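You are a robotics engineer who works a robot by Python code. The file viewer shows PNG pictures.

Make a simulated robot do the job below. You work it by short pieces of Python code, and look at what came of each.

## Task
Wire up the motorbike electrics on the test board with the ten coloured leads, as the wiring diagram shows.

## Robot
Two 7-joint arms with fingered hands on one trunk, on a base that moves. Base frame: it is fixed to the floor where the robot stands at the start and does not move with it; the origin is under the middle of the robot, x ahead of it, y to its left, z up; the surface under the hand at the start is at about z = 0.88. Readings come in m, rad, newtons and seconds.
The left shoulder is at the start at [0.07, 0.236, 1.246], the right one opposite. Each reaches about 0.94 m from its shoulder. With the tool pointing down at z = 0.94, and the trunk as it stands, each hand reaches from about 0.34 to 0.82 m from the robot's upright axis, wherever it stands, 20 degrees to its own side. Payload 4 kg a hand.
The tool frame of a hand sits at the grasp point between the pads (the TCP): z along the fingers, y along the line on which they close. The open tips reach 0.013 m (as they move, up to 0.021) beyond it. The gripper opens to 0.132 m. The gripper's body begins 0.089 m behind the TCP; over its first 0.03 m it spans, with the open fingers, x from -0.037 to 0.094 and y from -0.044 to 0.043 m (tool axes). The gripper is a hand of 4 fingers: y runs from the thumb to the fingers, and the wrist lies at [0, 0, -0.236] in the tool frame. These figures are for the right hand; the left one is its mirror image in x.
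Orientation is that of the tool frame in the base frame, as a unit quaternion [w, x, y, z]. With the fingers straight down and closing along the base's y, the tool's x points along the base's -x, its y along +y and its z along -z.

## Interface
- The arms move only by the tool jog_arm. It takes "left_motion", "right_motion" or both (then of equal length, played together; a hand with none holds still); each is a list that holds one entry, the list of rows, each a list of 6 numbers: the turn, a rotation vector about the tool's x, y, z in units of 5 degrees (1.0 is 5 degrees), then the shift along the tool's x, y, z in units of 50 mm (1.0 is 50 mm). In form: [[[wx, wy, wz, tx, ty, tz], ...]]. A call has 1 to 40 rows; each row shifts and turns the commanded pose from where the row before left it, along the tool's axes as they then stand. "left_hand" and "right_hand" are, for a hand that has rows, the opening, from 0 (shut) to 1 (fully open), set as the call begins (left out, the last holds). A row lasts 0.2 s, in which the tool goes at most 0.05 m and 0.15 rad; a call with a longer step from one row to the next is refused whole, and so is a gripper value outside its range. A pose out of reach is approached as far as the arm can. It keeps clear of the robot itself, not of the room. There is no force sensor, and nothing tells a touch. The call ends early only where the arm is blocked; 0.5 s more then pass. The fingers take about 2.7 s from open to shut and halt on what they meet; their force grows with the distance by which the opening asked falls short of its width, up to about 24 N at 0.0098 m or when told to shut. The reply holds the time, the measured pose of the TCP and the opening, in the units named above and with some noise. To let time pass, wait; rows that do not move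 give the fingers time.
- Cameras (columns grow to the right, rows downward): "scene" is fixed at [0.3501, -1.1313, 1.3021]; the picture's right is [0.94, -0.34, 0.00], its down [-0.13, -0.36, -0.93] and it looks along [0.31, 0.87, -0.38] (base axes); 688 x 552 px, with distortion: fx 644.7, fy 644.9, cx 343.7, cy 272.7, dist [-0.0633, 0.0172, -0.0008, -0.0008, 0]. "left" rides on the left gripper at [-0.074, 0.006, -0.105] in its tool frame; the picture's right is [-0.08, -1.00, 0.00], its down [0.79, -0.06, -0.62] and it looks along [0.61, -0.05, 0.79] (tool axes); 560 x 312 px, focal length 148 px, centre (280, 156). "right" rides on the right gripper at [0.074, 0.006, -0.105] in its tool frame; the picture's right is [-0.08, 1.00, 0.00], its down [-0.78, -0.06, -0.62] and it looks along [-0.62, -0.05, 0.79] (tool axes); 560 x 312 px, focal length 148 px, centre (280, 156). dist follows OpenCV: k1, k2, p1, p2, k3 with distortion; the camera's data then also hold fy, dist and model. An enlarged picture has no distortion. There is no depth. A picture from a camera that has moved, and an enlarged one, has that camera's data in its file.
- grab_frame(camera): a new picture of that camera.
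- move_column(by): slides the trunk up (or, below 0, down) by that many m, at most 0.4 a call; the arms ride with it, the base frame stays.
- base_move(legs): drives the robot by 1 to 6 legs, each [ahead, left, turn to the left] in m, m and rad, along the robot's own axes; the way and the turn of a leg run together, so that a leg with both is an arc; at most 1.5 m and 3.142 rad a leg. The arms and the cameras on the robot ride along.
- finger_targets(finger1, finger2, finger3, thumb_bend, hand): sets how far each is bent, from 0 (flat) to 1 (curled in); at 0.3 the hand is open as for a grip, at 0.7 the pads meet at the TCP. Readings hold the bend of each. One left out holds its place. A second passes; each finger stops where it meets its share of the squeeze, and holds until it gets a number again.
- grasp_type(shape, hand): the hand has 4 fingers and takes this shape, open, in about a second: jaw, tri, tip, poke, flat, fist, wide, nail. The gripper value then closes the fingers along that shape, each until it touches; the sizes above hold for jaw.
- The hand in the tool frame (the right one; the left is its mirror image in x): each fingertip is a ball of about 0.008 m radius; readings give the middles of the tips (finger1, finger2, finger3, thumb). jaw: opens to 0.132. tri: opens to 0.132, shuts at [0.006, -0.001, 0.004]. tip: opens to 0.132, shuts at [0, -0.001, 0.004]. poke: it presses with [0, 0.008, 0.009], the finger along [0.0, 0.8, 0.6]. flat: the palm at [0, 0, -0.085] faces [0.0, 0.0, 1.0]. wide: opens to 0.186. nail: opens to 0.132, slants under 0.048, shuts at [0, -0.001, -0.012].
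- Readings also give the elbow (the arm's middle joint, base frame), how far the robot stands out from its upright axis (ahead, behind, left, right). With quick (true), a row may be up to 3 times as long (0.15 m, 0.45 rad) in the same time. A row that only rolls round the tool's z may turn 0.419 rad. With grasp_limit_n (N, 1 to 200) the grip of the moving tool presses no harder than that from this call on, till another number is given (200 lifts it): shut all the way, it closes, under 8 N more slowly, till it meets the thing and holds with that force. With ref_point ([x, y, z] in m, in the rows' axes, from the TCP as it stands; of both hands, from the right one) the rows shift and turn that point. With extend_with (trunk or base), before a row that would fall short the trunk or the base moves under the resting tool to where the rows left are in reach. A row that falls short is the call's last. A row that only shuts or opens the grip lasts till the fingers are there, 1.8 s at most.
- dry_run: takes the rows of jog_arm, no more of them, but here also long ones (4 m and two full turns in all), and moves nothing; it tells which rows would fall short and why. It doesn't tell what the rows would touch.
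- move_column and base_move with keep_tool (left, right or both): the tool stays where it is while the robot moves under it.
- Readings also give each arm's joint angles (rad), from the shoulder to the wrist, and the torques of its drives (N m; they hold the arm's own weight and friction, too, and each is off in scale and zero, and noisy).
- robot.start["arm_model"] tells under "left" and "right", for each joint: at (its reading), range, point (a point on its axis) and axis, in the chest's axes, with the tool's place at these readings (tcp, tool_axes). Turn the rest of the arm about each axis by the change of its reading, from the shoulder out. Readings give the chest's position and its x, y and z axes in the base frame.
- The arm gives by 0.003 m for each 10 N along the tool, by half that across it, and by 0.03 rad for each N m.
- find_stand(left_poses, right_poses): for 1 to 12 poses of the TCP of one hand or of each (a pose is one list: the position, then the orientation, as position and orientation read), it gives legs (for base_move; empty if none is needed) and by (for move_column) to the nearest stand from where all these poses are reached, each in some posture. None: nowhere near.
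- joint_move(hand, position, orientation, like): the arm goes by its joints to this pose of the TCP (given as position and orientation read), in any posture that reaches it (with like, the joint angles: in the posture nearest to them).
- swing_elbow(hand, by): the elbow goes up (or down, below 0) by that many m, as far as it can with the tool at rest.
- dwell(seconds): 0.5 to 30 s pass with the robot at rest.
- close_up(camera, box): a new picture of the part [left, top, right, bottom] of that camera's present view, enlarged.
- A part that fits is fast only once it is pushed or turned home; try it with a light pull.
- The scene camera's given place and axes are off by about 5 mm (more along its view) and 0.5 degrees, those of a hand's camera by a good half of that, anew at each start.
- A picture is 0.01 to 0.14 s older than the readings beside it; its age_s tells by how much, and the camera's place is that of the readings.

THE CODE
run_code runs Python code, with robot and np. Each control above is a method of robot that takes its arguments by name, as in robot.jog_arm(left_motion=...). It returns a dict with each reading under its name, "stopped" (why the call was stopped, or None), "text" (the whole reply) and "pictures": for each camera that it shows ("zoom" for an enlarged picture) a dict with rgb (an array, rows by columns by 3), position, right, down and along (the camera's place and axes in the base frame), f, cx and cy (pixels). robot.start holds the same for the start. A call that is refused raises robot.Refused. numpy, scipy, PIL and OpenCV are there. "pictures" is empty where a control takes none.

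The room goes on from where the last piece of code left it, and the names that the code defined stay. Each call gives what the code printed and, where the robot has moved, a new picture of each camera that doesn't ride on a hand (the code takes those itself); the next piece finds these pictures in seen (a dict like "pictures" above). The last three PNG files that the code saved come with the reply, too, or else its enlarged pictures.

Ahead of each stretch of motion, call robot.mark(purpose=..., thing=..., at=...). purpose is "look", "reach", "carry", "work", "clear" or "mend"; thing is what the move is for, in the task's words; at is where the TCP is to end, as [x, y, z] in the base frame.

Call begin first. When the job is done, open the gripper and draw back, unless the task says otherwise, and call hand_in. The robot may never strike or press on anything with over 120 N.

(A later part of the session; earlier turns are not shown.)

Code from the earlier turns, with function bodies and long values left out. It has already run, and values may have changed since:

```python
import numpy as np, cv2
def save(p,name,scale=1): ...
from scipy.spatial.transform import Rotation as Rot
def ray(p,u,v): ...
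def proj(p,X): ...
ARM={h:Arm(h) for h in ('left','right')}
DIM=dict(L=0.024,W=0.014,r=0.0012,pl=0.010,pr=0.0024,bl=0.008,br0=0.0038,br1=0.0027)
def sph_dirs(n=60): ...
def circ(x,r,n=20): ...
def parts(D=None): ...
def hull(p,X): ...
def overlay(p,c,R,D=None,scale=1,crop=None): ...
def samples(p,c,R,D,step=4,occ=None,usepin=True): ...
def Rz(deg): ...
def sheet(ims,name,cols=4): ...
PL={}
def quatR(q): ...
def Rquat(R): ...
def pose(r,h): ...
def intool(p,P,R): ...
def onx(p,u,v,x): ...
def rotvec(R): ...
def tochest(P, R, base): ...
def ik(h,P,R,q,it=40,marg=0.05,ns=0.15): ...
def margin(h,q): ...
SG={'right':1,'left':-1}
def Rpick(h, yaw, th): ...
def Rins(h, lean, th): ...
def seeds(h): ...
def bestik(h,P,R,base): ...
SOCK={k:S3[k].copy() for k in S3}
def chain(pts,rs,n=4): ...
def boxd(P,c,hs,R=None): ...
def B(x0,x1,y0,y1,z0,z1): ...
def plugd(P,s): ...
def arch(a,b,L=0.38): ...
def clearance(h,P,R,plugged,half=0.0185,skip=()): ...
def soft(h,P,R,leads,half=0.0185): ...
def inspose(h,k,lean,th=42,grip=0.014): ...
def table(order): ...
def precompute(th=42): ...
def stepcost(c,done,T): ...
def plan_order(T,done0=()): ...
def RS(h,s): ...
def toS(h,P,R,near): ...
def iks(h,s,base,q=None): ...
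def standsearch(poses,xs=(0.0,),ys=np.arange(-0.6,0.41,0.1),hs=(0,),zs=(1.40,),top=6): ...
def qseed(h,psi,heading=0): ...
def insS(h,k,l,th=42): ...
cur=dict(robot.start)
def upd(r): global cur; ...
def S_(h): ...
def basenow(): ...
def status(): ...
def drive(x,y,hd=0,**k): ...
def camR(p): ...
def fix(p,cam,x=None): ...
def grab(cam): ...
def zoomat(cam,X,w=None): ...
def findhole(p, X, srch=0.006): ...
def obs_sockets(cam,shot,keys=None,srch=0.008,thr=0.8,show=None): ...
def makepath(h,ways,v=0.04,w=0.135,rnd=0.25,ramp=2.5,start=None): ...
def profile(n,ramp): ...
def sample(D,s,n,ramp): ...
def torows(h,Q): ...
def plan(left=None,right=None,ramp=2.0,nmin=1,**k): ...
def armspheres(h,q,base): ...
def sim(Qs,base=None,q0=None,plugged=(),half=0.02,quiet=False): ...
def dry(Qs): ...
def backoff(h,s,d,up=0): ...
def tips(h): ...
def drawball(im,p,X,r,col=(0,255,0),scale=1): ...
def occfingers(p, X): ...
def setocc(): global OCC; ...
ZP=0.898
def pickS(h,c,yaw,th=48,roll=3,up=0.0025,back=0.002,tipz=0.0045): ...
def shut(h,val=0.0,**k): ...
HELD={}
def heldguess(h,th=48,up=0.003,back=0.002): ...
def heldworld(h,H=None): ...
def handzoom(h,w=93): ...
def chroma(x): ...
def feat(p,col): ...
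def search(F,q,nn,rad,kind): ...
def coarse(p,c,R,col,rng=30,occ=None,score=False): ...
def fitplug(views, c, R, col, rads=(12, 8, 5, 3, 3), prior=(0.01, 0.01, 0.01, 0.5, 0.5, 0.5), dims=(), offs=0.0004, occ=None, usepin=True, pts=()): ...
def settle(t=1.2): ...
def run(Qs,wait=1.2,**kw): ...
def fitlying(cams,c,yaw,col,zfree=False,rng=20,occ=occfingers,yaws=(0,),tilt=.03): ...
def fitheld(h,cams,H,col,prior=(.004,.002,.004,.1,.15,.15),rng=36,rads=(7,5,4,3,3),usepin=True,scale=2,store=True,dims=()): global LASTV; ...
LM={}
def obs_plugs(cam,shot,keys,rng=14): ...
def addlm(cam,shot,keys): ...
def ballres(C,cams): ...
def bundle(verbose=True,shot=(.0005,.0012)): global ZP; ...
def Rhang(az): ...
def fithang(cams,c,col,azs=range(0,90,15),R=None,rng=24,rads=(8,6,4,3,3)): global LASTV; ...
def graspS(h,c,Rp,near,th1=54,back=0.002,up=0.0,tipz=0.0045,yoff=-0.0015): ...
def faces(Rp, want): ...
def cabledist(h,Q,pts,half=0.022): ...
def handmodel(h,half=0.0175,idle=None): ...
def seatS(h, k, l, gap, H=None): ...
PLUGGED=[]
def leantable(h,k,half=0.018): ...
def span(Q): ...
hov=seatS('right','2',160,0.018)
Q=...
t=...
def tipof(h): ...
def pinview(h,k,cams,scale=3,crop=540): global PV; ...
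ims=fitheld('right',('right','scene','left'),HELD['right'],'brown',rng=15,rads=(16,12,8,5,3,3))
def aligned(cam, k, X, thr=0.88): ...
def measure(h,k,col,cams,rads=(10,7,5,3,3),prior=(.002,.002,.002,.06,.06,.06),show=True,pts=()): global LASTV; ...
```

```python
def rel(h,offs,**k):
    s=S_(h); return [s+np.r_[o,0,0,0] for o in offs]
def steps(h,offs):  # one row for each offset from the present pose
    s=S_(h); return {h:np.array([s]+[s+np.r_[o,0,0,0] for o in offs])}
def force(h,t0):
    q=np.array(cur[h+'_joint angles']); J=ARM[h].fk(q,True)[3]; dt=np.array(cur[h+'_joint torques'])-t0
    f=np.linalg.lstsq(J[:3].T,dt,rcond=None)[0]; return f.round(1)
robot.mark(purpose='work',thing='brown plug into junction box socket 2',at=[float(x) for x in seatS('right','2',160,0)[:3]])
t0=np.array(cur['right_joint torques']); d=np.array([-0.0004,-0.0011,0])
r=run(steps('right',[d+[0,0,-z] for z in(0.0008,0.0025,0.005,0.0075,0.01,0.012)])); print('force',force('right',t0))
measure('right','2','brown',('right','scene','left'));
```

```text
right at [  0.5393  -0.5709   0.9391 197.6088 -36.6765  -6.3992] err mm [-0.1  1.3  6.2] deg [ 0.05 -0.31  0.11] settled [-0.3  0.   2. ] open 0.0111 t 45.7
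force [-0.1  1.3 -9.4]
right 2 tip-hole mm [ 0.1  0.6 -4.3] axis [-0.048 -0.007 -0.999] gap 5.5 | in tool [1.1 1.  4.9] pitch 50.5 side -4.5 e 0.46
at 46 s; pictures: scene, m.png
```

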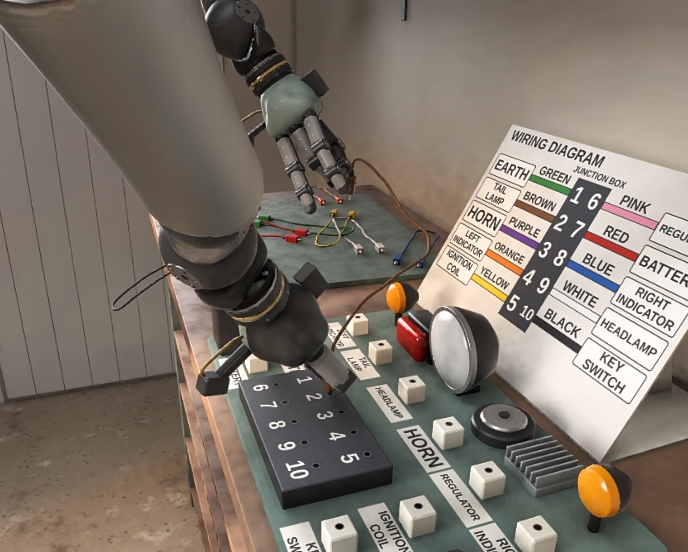

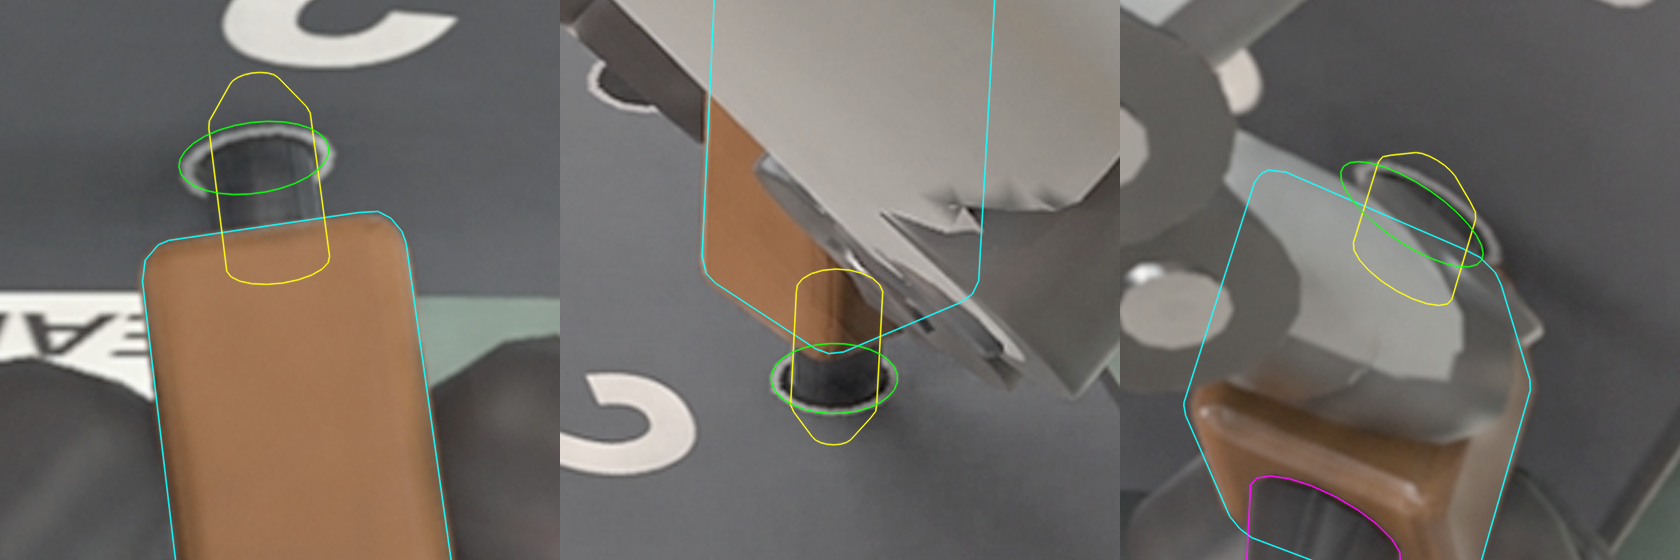

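```python
z0=S_('right')[2]
r=run(steps('right',[[0,0,-z] for z in(0.002,0.004,0.006)])); print('force',force('right',t0),'dz',S_('right')[2]-z0); print(tips('right'))
measure('right','2','brown',('right','scene','left'));
```

```text
right at [  0.5395  -0.5708   0.9323 197.6481 -36.6733  -6.4377] err mm [ 0.1  0.  -0.8] deg [ 0.04  0.   -0.04] settled [-1.2  0.2  0.8] open 0.0112 t 46.6
force [  1.3   0.9 -13. ] dz -0.006803731163623539
[[ 0.4887 -0.4942  0.9277]
 [ 0.5374 -0.5581  0.9294]
 [ 0.5242 -0.4827  0.955 ]
 [ 0.5439 -0.581   0.929 ]]
right 2 tip-hole mm [ -0.1   0.4 -10.3] axis [-0.04  -0.011 -0.999] gap -0.5 | in tool [1.1 1.1 4. ] pitch 50.8 side -4.9 e 0.44
at 47 s; pictures: scene, m.png
```

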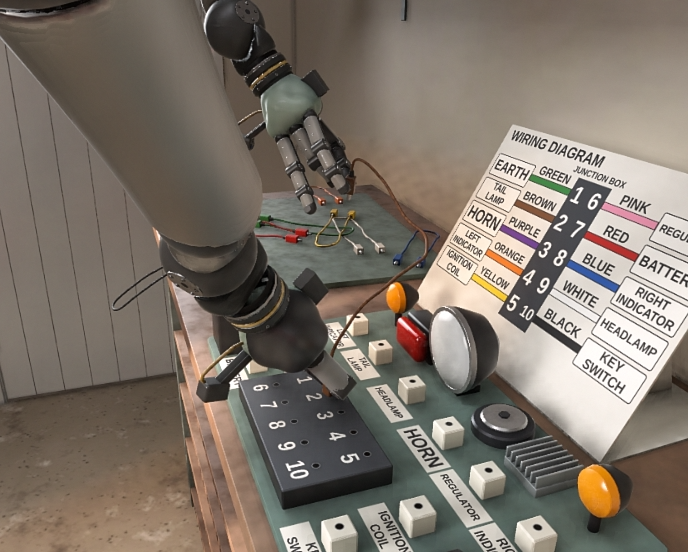

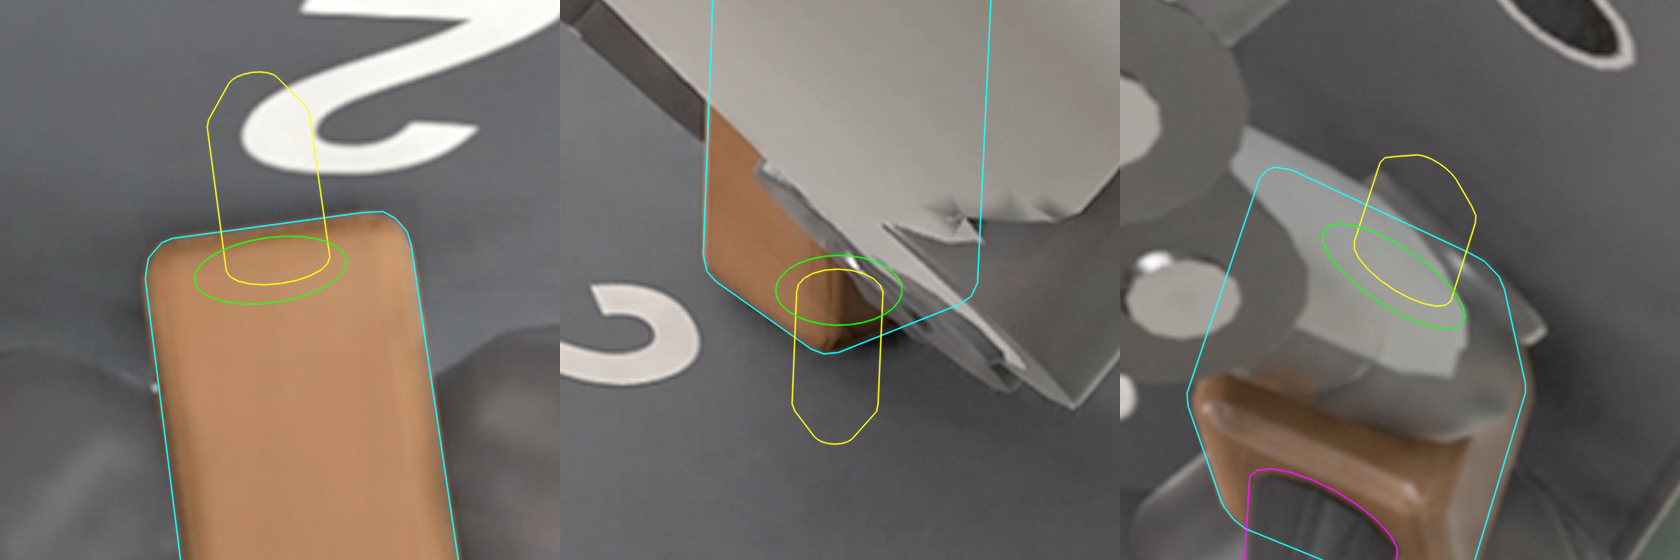

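```python
z0=S_('right')[2]
r=run(steps('right',[[0,0,z] for z in(0.004,0.0075)])); print('force',force('right',t0),'dz',S_('right')[2]-z0)
measure('right','2','brown',('right','scene','left'));
```

```text
right at [  0.539   -0.5713   0.9333 197.5855 -36.2144  -6.4772] err mm [-0.5 -0.5 -6.5] deg [-0.06  0.46 -0.04] settled [-0.7  0.6 -0.5] open 0.0106 t 47.3
force [0.9 0.1 2.8] dz 0.0010249557203484416
right 2 tip-hole mm [  0.3   0.2 -10.4] axis [ 0.02   0.006 -1.   ] gap -0.6 | in tool [2.1 1.1 4.6] pitch 54.8 side -5.3 e 0.43
at 47 s; pictures: scene, m.png
```

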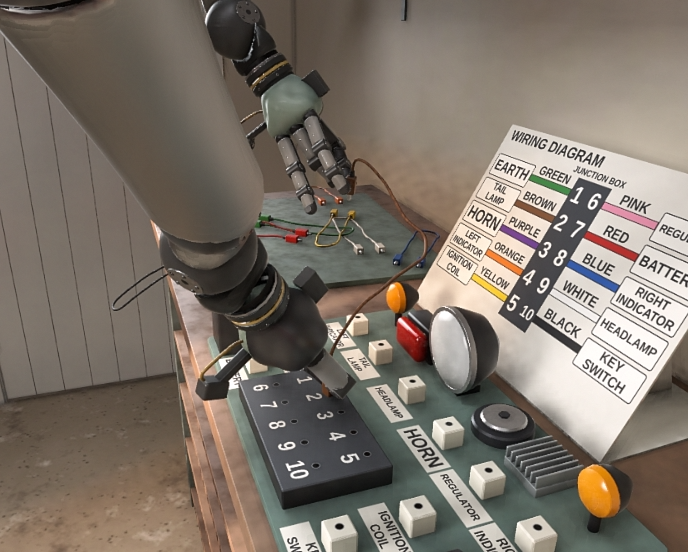

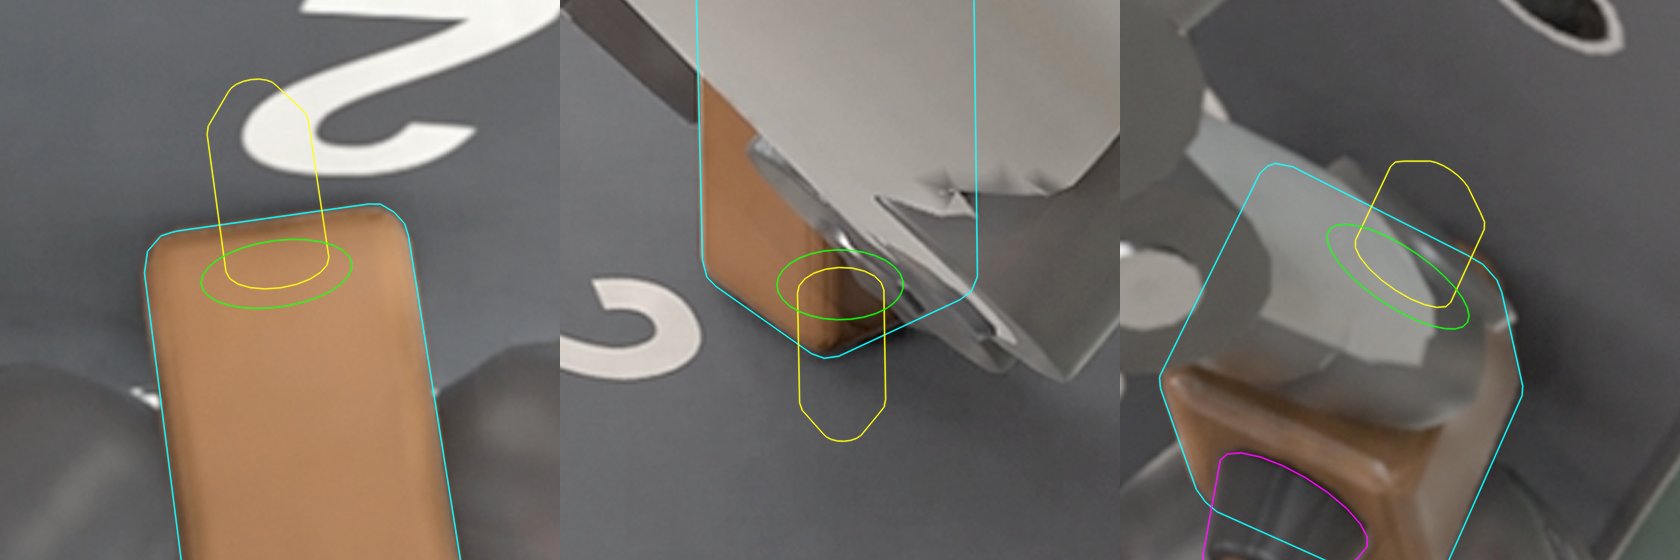

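```python
PLUGGED.append('2')
s=S_('right'); rw=np.array([0.52,-0.70,1.08,170,-10,0])
robot.mark(purpose='clear',thing='brown plug in junction box socket 2',at=[0.52,-0.70,1.08])
shut('right',0.17); settle(0.2); s=S_('right')
u=Rz(s[3])[:,0]; b1=s+np.r_[u*0.02+[0,0,0.018],0,0,0]; b2=s+np.r_[u*0.045+[0,-0.01,0.06],0,0,0]
leantable('left','TAIL')
hov=seatS('left','TAIL',175,0.016); print(hov)
l0=S_('left')
Q=plan(right=[b1,b2,rw],left=[l0+[0,-0.01,-0.005,3,0,0],backoff('left',hov,0.01,0.06),hov],rnd=0.6,v=0.03,ramp=3); 
sim(Q,plugged=PLUGGED); d=dry(Q)
```

```text
right open 0.0225 tips [[-0.0003, 0.0188, 0.0049], [0.0001, -0.02, 0.002]] t 48.8
left TAIL 80:-11tail 90:-11tail 100:-9li 110:-5tail 120:0tail 130:-1bat 140:-17bat 150:-18bat 160:3bat 170:11 180:11 190:5sHEAD 200:-6head 210:-17head 220:-21head 230:-22head 240:-33head
[   0.6268   -0.4862    0.9492 -181.541   -45.3917    6.4437]
left rows 11 joint margin [0.61 0.61 0.62 0.63 0.66 0.68 0.65 0.64 0.62 0.6  0.6  0.6  0.6 ] clear 0.026 sTAIL at 11 q [ 1.17  0.19 -1.87  1.51 -0.53 -1.02  0.79]
right rows 11 joint margin [0.48 0.53 0.49 0.41 0.33 0.29 0.3  0.33 0.2  0.13 0.1  0.11 0.11] clear 0.002 p2 at 0 q [ 1.62  0.95 -1.77  2.02 -1.36 -0.2   1.22]
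arm-arm 0.030 at 7, end 0.087
dry: every row is in reach
left fingertips at the last pose, as now bent (base frame): [[0.601, -0.572, 0.941], [0.629, -0.497, 0.948], [0.636, -0.564, 0.971], [0.63, -0.472, 0.948]]
right fingertips at the last pose, as now bent (base frame): [[0.513, -0.601, 1.083], [0.524, -0.681, 1.075], [0.558, -0.609, 1.091], [0.517, -0.72, 1.077]]
at 49 s; pictures: scene
```

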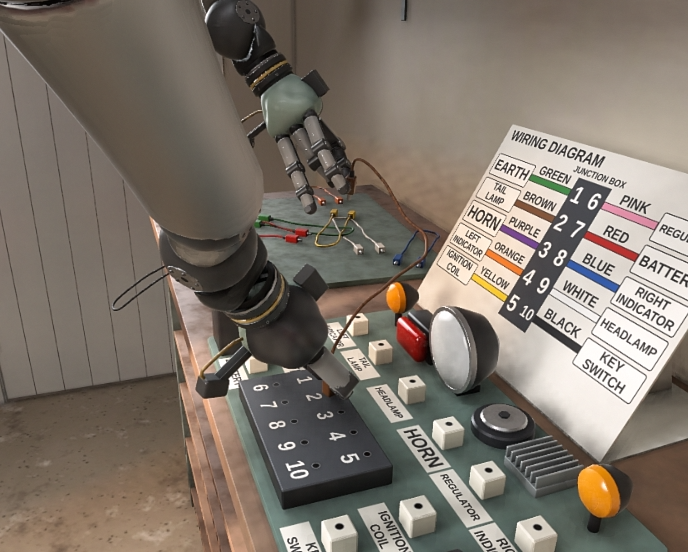

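```python
rw=np.array([0.52,-0.73,1.07,175,-15,0])
def hold(Q,n0=0,n1=0): return np.vstack([np.tile(Q[0],(n0,1)),Q,np.tile(Q[-1],(n1,1))])
def join(Qa,Qb,lag):  # Qb starts lag rows after Qa
    (ha,A),(hb,Bq)=next(iter(Qa.items())),next(iter(Qb.items())); n=max(len(A),len(Bq)+lag)
    return {ha:hold(A,0,n-len(A)),hb:hold(Bq,lag,n-len(Bq)-lag)}
Q=join(plan(right=[b1,b2,rw],rnd=0.6,v=0.035,ramp=3),plan(left=[backoff('left',hov,0.01,0.06),hov],rnd=0.8,v=0.03,ramp=3),4)
sim(Q,plugged=PLUGGED)
robot.mark(purpose='carry',thing='brown lead to the tail lamp socket',at=[float(x) for x in seatS('left','TAIL',175,0)[:3]])
r=run(Q)
measure('left','TAIL','brown',('left','scene','right'),rads=(14,10,7,5,3,3)); save(zoomat('scene',np.array([0.6,-0.52,0.98]),260),'z.png')
```

```text
left rows 15 joint margin [0.61 0.61 0.61 0.61 0.61 0.61 0.62 0.63 0.65 0.68 0.66 0.67 0.64 0.62 0.61 0.61 0.61] clear 0.026 sTAIL at 15 q [ 1.14  0.21 -1.83  1.51 -0.51 -1.04  0.73]
right rows 15 joint margin [0.48 0.53 0.48 0.39 0.31 0.29 0.31 0.34 0.24 0.18 0.17 0.18 0.18 0.19 0.19 0.19 0.19] clear 0.002 p2 at 0 q [ 1.58  1.08 -1.77  2.07 -1.27 -0.31  1.04]
arm-arm 0.096 at 11, end 0.116
right at [  0.5192  -0.7292   1.07   174.7961 -14.9488   0.1648] err mm [-0.8  0.8 -0. ] deg [-0.2   0.05  0.16] settled [-2.1  0.8 -0.5] open 0.0225 t 52.9
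left at [   0.6266   -0.4856    0.9501 -181.9442  -45.6263    6.062 ] err mm [-0.2  0.7  0.9] deg [-0.4  -0.23 -0.38] settled [1.4 1.1 0.6] open 0.0093 t 52.9
   left hole 0.99 [-0.1 -0.7 -0.1]
left TAIL tip-hole mm [ 0.8 -0.3  7.2] axis [ 0.008  0.005 -1.   ] gap 17.0 | in tool [ 3.1 -0.9  8.8] pitch 44.7 side -4.6 e 0.31
at 53 s; pictures: scene, m.png, z.png
```

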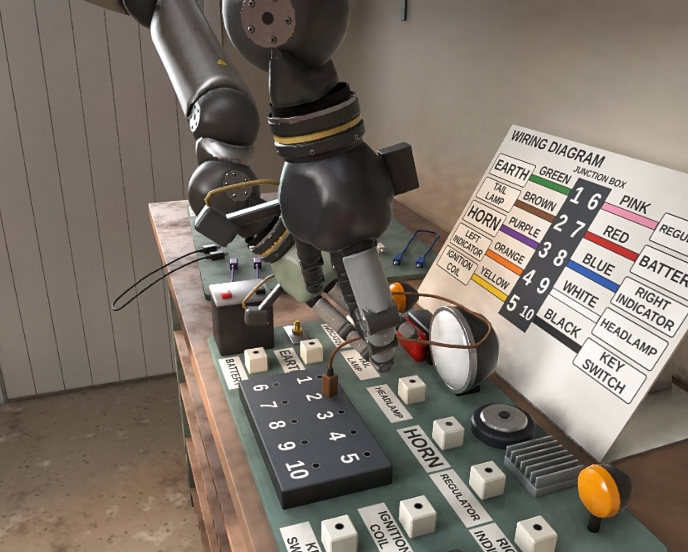

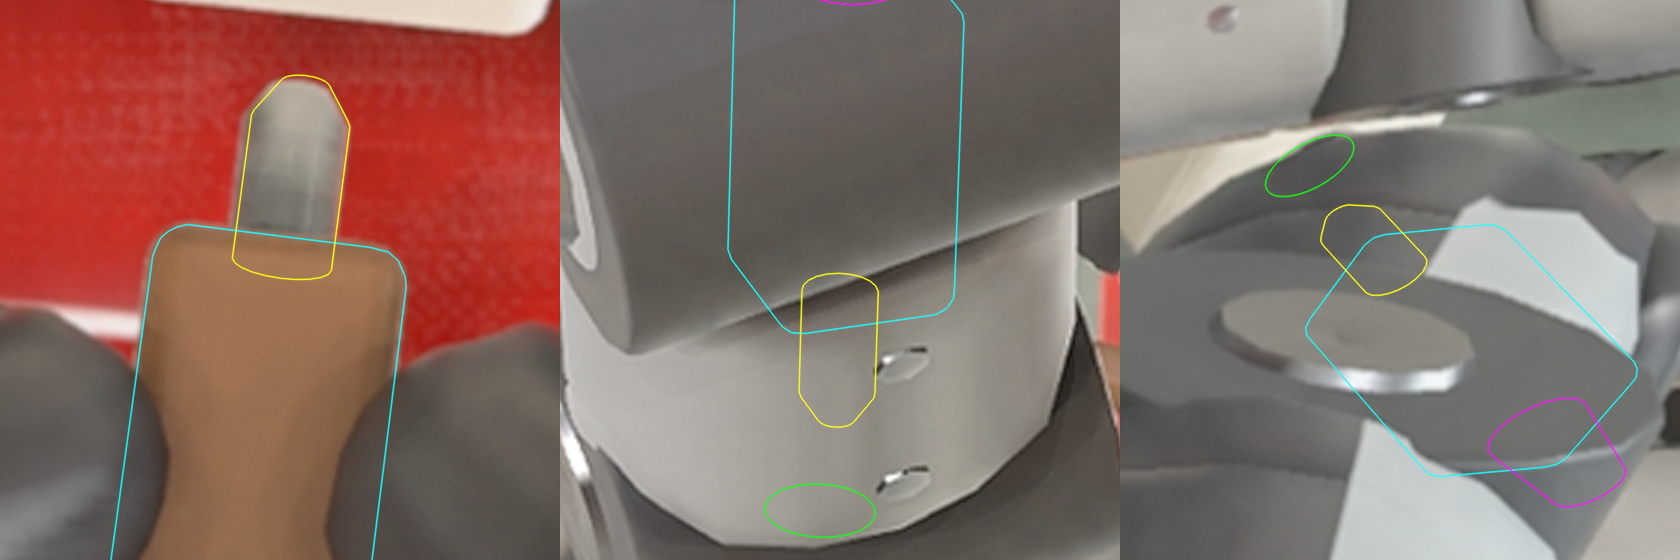

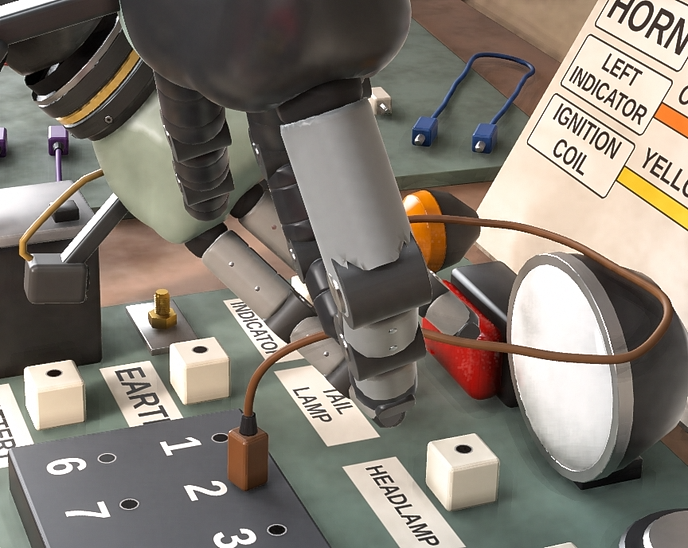

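```python
T0={}
def enter(h,k,d=None,depth=0.0035):
    e=tipof(h)-SOCK[k]; d=-e[:2] if d is None else np.array(d); T0[h]=np.array(cur[h+'_joint torques']); tot=e[2]+depth
    robot.mark(purpose='work',thing='plug into socket '+k,at=[float(x) for x in S_(h)[:3]+[d[0],d[1],-e[2]-DIM['pl']]])
    n=max(3,int(np.ceil(tot/0.0025))); offs=[np.r_[d*min(1,(i+1)/max(1,int(n*0.4))),-tot*((i+1)/n)**1.15] for i in range(n)]
    r=run(steps(h,offs),wait=0.6); print('force',force(h,T0[h]))
enter('left','TAIL',(-0.0005,0.0003))
measure('left','TAIL','brown',('left',),prior=(.001,.001,.001,.04,.04,.04));
```

```text
left at [   0.6249   -0.4853    0.9401 -181.7462  -45.6028    6.2087] err mm [-1.2 -0.   0.8] deg [0.2  0.02 0.15] settled [ 0.2  1.7 -0.9] open 0.0093 t 54.4
force [-1.7  0.6 -0.8]
left TAIL tip-hole mm [-0.   0.5 -2.5] axis [ 0.019 -0.001 -1.   ] gap 7.3 | in tool [ 3.7 -1.7  9. ] pitch 45.3 side -4.4 e 0.38
at 54 s; pictures: scene, m.png
```

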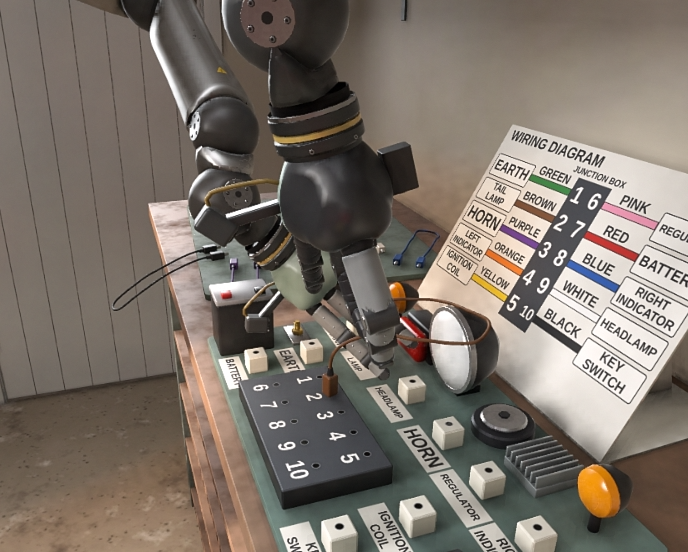

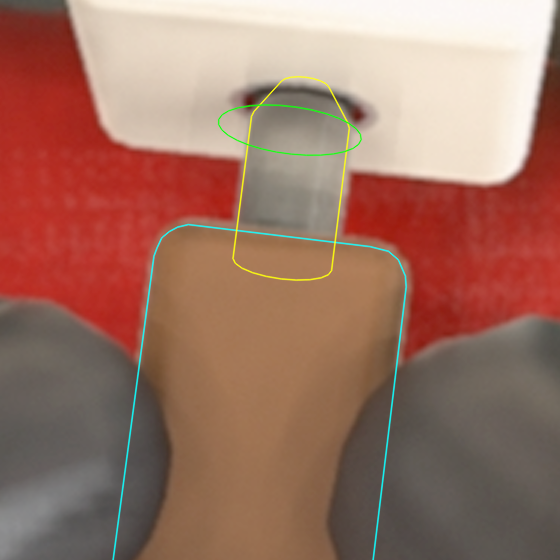

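```python
def press(h,dist,d=(0,0)):
    n=int(np.ceil(dist/0.003)); z0=S_(h)[2]
    r=run(steps(h,[np.r_[np.array(d)*min(1,(i+1)/2),-dist*(i+1)/n] for i in range(n)]+[np.r_[d,-dist]]),wait=0.6); print('force',force(h,T0[h]),'dz %.1f'%((S_(h)[2]-z0)*1000))
def ease(h,dist=0.007):
    z0=S_(h)[2]; r=run(steps(h,[[0,0,dist*0.55],[0,0,dist]]),wait=0.6); print('force',force(h,T0[h]),'dz %.1f'%((S_(h)[2]-z0)*1000))
press('left',0.0145)
measure('left','TAIL','brown',('left',),prior=(.001,.001,.001,.04,.04,.04)); save(handzoom('left',160),'z.png',2)
```

```text
left at [   0.6249   -0.4858    0.9327 -181.4321  -46.1433    6.4535] err mm [ 0.  -0.5  7.1] deg [ 0.31 -0.54  0.24] settled [ 0.8  0.8 -2.2] open 0.0101 t 55.6
force [  4.4  -4.3 -22. ] dz -7.4
left TAIL tip-hole mm [  0.    0.4 -10.5] axis [ 0.022 -0.009 -1.   ] gap -0.7 | in tool [ 3.1 -2.3  9.4] pitch 45.0 side -4.1 e 0.30
at 56 s; pictures: scene, m.png, z.png
```

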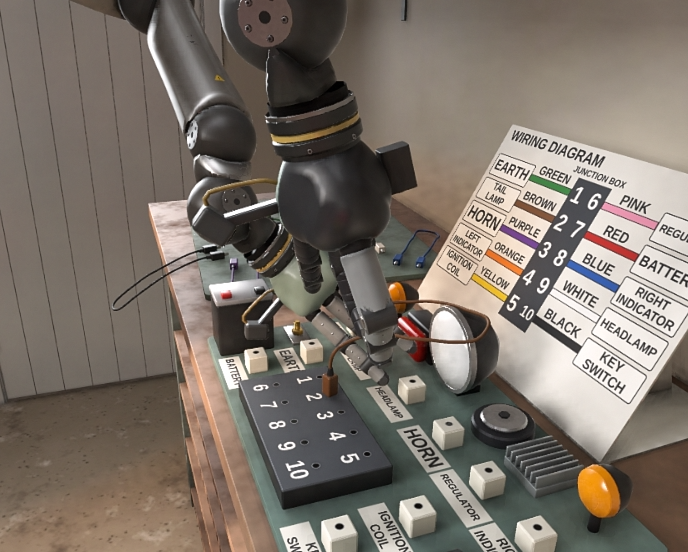

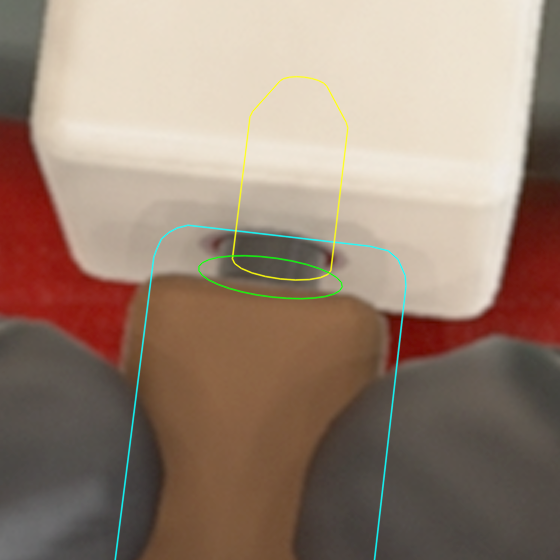

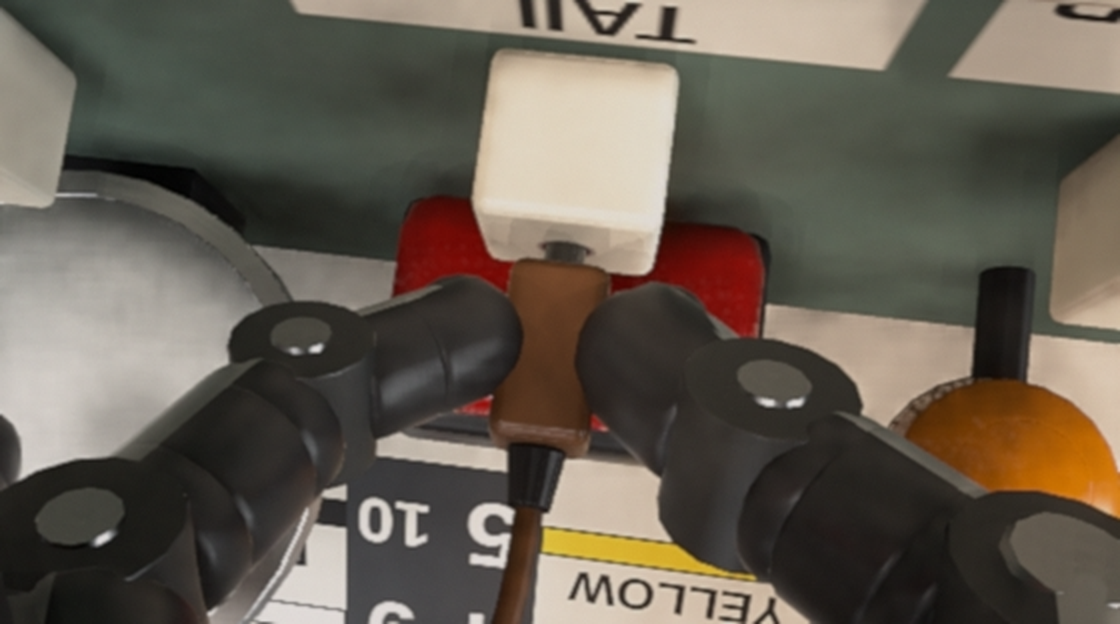

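```python
ims=fitheld('left',('left',),HELD['left'],'brown',rng=30,usepin=False,prior=(.004,.003,.003,.1,.25,.15))
print(tipof('left')-SOCK['TAIL'],cur['left_fingertips'],cur['left_bend']); print(tips('left'))
for cam in('scene','right'): ims.append(zoomat(cam,SOCK['TAIL']+[0,0,0.01])['rgb'])
sheet(ims,'t.png',3); save(grab('left'),'l.png',2)
```

```text
brown left c [ 0.6331 -0.4857  0.9313] axis [ 0.1329 -0.008  -0.9911] | in tool mm [ 4.7 -1.1  6.8] pitch 51.3 side -4.8 offs [] e 0.40 []
[ 0.0016 -0.0004 -0.0073] [[-0.0228, 0.0859, 0.0013], [0.0008, 0.0095, 0.0049], [0.0234, 0.0771, 0.003], [-0.0013, -0.0142, 0.0023]] [0.18, 0.69, 0.27, 0.66]
[[ 0.6009 -0.5707  0.9221]
 [ 0.6279 -0.4958  0.9307]
 [ 0.6351 -0.563   0.9535]
 [ 0.6271 -0.472   0.9291]]
at 56 s; pictures: l.png
```

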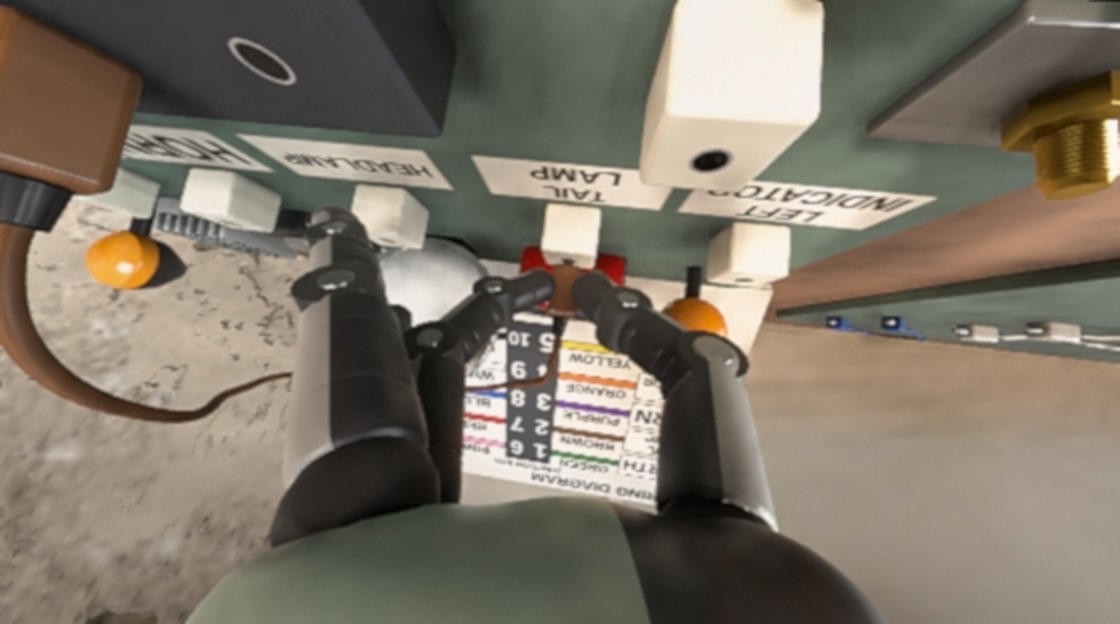

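```python
press('left',0.001,(0.0022,0))
ims=fitheld('left',('left',),HELD['left'],'brown',rng=30,usepin=False,prior=(.004,.003,.003,.1,.25,.15))
print(tipof('left')-SOCK['TAIL']); save(handzoom('left',160),'z.png',2); sheet(ims,'t1.png',1)
```

```text
left at [   0.6285   -0.4857    0.9298 -181.5984  -45.975     6.3173] err mm [ 1.4  0.1 -1.9] deg [-0.17  0.17 -0.14] settled [ 2.6 -0.1  0. ] open 0.0102 t 56.4
force [  5.6  -4.7 -19.7] dz -2.9
brown left c [ 0.6367 -0.4855  0.9279] axis [ 0.1506 -0.0181 -0.9884] | in tool mm [ 4.3 -1.2  7.1] pitch 52.6 side -4.2 offs [] e 0.33 []
[ 0.0055 -0.0005 -0.0107]
at 56 s; pictures: scene, z.png, t1.png
```

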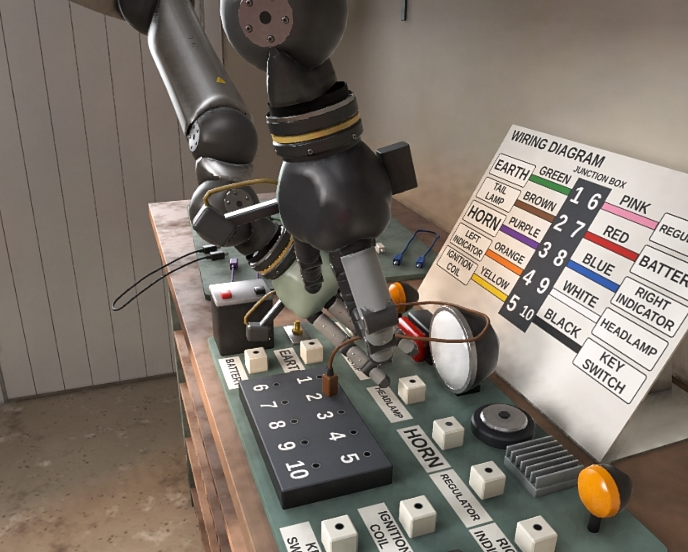

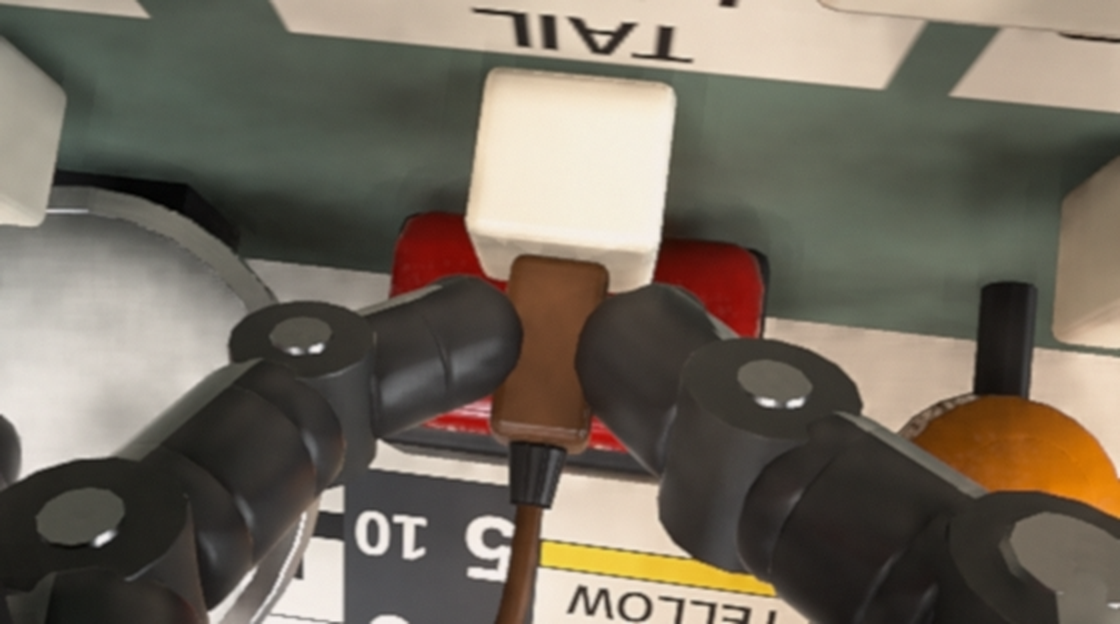

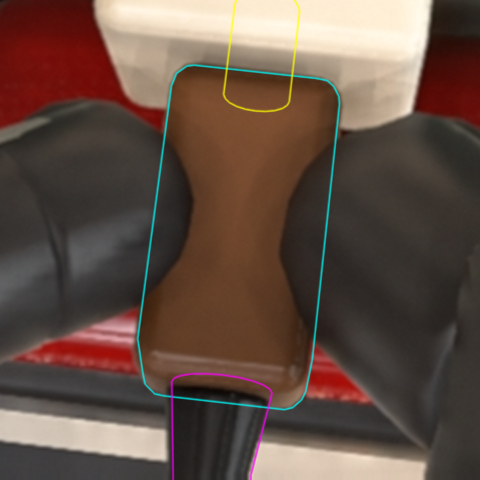

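```python
def ease(h,dist=0.007,d=(0,0)):
    z0=S_(h)[2]; r=run(steps(h,[np.r_[np.array(d)*.55,dist*0.55],np.r_[d,dist]]),wait=0.6); print('force',force(h,T0[h]),'dz %.1f'%((S_(h)[2]-z0)*1000))
ease('left',0.007,(-0.0008,0))
save(handzoom('left',160),'z.png',2)
ims=fitheld('left',('left',),HELD['left'],'brown',rng=30,usepin=False,prior=(.004,.003,.003,.1,.25,.15))
```

```text
left at [   0.6277   -0.4853    0.9313 -181.8012  -45.4457    6.2534] err mm [-0.   0.4 -5.6] deg [-0.2   0.53 -0.06] settled [0.5 1.1 0.6] open 0.01 t 57.1
force [ 0.1  0.7 -0.3] dz 1.4
brown left c [ 0.636  -0.4852  0.9285] axis [ 0.1148 -0.0148 -0.9933] | in tool mm [ 3.8 -1.2  7.8] pitch 51.0 side -4.2 offs [] e 0.31 []
at 57 s; pictures: scene, z.png
```

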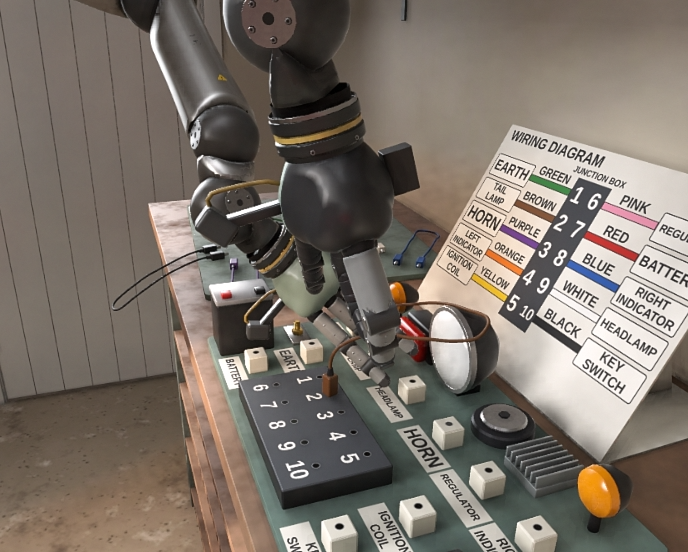

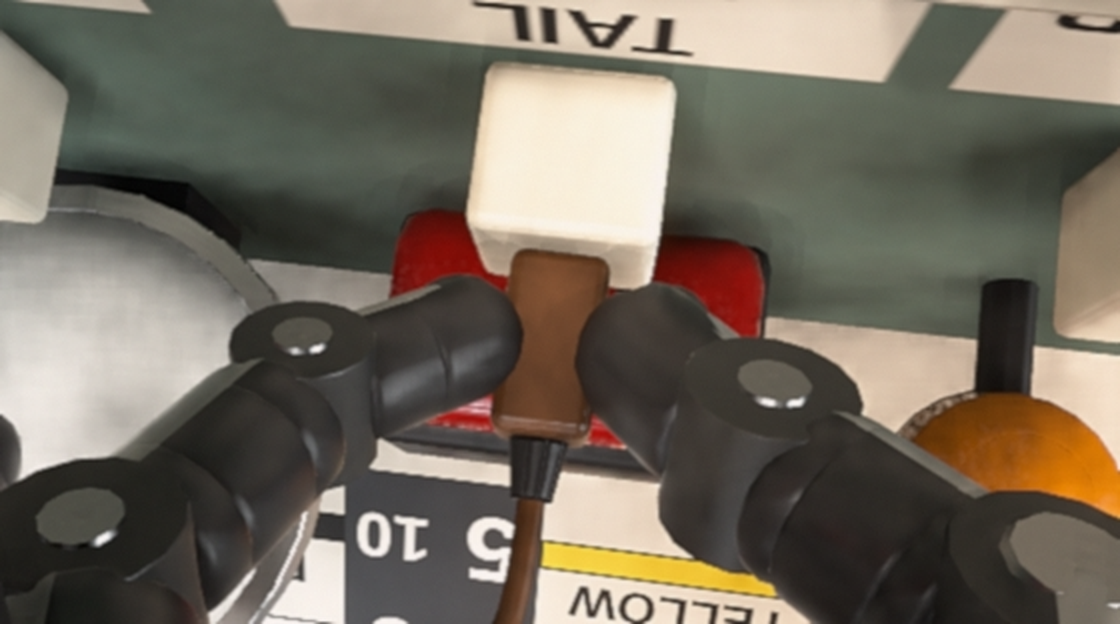

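```python
robot.mark(purpose='clear',thing='brown plug in the tail lamp socket',at=[0.55,0.02,1.12])
shut('left',0.17); settle(0.2); PLUGGED.append('TAIL')
def retreat(h,side=(0,0)):
    s=S_(h); u=Rz(s[3])[:,0]; sd=np.r_[side,0]
    return [s+np.r_[u*0.016+[0,0,0.016],0,0,0],s+np.r_[u*0.035+[0,0,0.06]+sd*0.3,0,0,0],s+np.r_[u*0.05+[0,0,0.12]+sd,0,0,0]]
c,yaw,im=fitlying(('scene',),np.r_[PL['purple',0][0][:2],ZP],78,'purple'); 
def pickS(h,c,yaw,th=47,roll=3.5,up=0.0022,back=0.002,tipz=0.0045,yoff=-0.0008):
    a=Rz(yaw)[:,0]; R=Rot.from_rotvec(a*np.radians(-roll*SG[h])).as_matrix()@Rpick(h,yaw,th)
    return toS(h,c+[0,0,up]-a*back-R@[0,yoff,tipz],R,yaw)
c=LM['purple',0].copy(); yaw=78.5; print(c)
g=pickS('right',c,yaw); pre=backoff('right',g,0.012,0.022)
lw=np.array([0.56,0.04,1.08,-235,-30,0])
Q=join(plan(left=retreat('left',(0,0.04))+[[0.56,-0.2,1.13,-210,-35,0],lw],rnd=0.7,ramp=3),plan(right=[[0.50,-0.55,1.14,135,15,0],[0.50,-0.30,1.08,90,42,0],backoff('right',g,0.04,0.06),pre],rnd=1.2,ramp=3),7)
sim(Q,plugged=PLUGGED); d=dry(Q); print(iks('right',g,basenow()))
```

```text
left open 0.024 tips [[0.0003, 0.0193, 0.0049], [0.0, -0.0225, 0.0028]] t 58.6
purple [ 0.5222 -0.111   0.8973] [79.5 -0.2  0.7] offs [] e 0.45
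[ 0.522  -0.1113  0.8974]
left rows 29 joint margin [0.51 0.64 0.36 0.31 0.35 0.57 0.45 0.44 0.43 0.43 0.43] clear 0.003 pTAIL at 0 q [ 1.26  1.39 -1.44  1.51 -1.04  0.34 -0.78]
right rows 29 joint margin [0.3  0.27 0.25 0.18 0.11 0.2  0.39 0.3  0.33 0.38 0.32] clear 0.029 mat at 29 q [ 0.8  -0.08 -1.39  1.09 -0.53 -0.32  2.29]
arm-arm 0.074 at 4, end 0.105
dry: every row is in reach
left fingertips at the last pose, as now bent (base frame): [[0.468, 0.005, 1.073], [0.546, 0.028, 1.074], [0.487, -0.029, 1.099], [0.579, 0.052, 1.076]]
right fingertips at the last pose, as now bent (base frame): [[0.614, -0.135, 0.961], [0.536, -0.125, 0.93], [0.61, -0.166, 0.927], [0.497, -0.118, 0.928]]
(np.float64(0.2585788616006175), array([ 0.8146, -0.1429, -1.4785,  0.9447, -0.4552, -0.223 ,  2.2944]))
at 59 s; pictures: scene, 809_zoom.png
```

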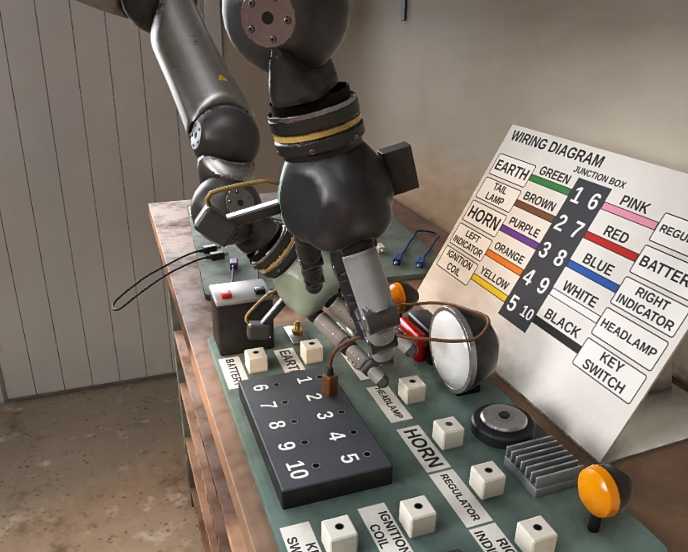

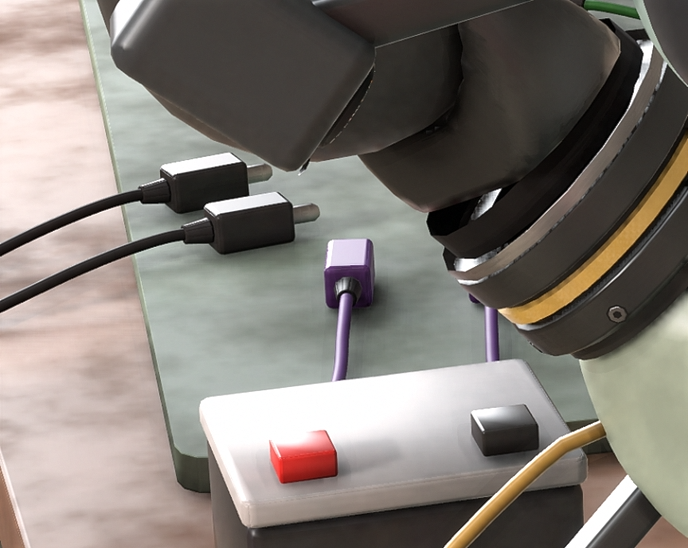

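```python
Q1={h:Q[h][:9] for h in Q}; Q2={h:Q[h][8:] for h in Q}
r=run(Q1,wait=0.3); print(cur['left_bend'])
save(grab('left'),'l.png',2)
```

```text
left at [   0.5713   -0.3256    1.0875 -195.1387  -40.4839    3.7073] err mm [ 2.1  0.9 -1.9] deg [ 0.29 -0.    0.52] settled [ 0.2 -0.1 -1.5] open 0.0231 t 61.5
right at [  0.5186  -0.7235   1.072  173.6691 -14.3612   0.0169] err mm [-1.6  2.  -0.2] deg [-0.06 -0.22 -0.07] settled [ 0.2  0.  -0.6] open 0.0225 t 61.5
[0.02, 0.63, 0.02, 0.63]
at 62 s; pictures: scene, l.png
```

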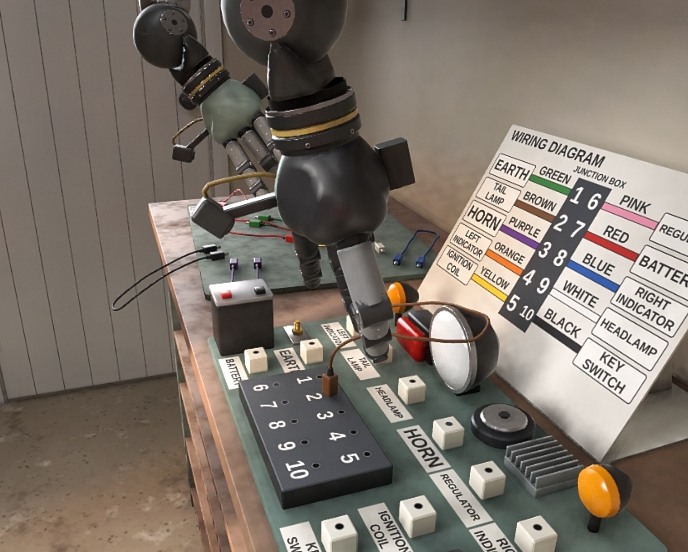

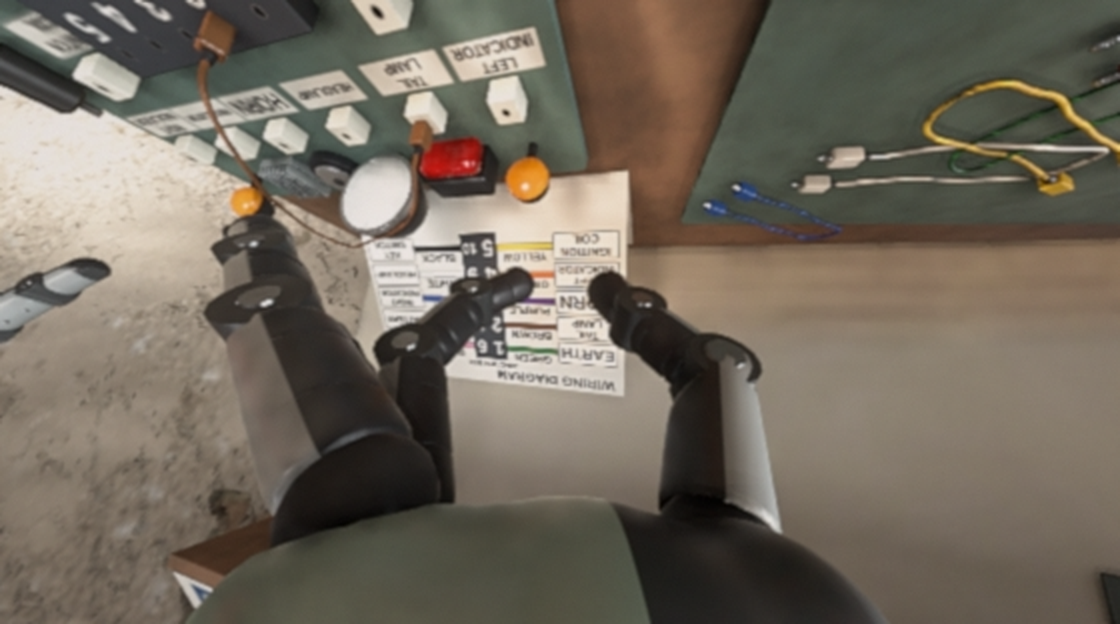

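```python
robot.mark(purpose='reach',thing='purple lead, first plug',at=[float(x) for x in g[:3]])
r=run(Q2)
c,yaw,ims=fitlying(('right','left'),c,yaw,'purple',rng=10)
ims+=[zoomat('scene',SOCK[k]+[0,0,0.012])['rgb'][74:474,144:544] for k in('2','TAIL')]
sheet(ims,'t.png',4); save(grab('right'),'r.png',2)
```

```text
left at [   0.5593    0.0413    1.077  -235.2553  -30.1154    0.1861] err mm [-0.7  1.3 -3. ] deg [-0.26 -0.12  0.19] settled [ 1.6  0.8 -0.6] open 0.0231 t 66.8
right at [ 0.515  -0.1244  0.9326 82.3516 46.8174 -4.9248] err mm [-4.2  0.7 -0.3] deg [ 0.11 -0.07  0.2 ] settled [-1.1  0.6  0.8] open 0.0225 t 66.8
purple [ 0.5213 -0.1126  0.8972] [77.   0.5  0.4] offs [[-0.9, 0.3, -0.4]] e 0.59
at 67 s; pictures: scene, t.png, r.png
```

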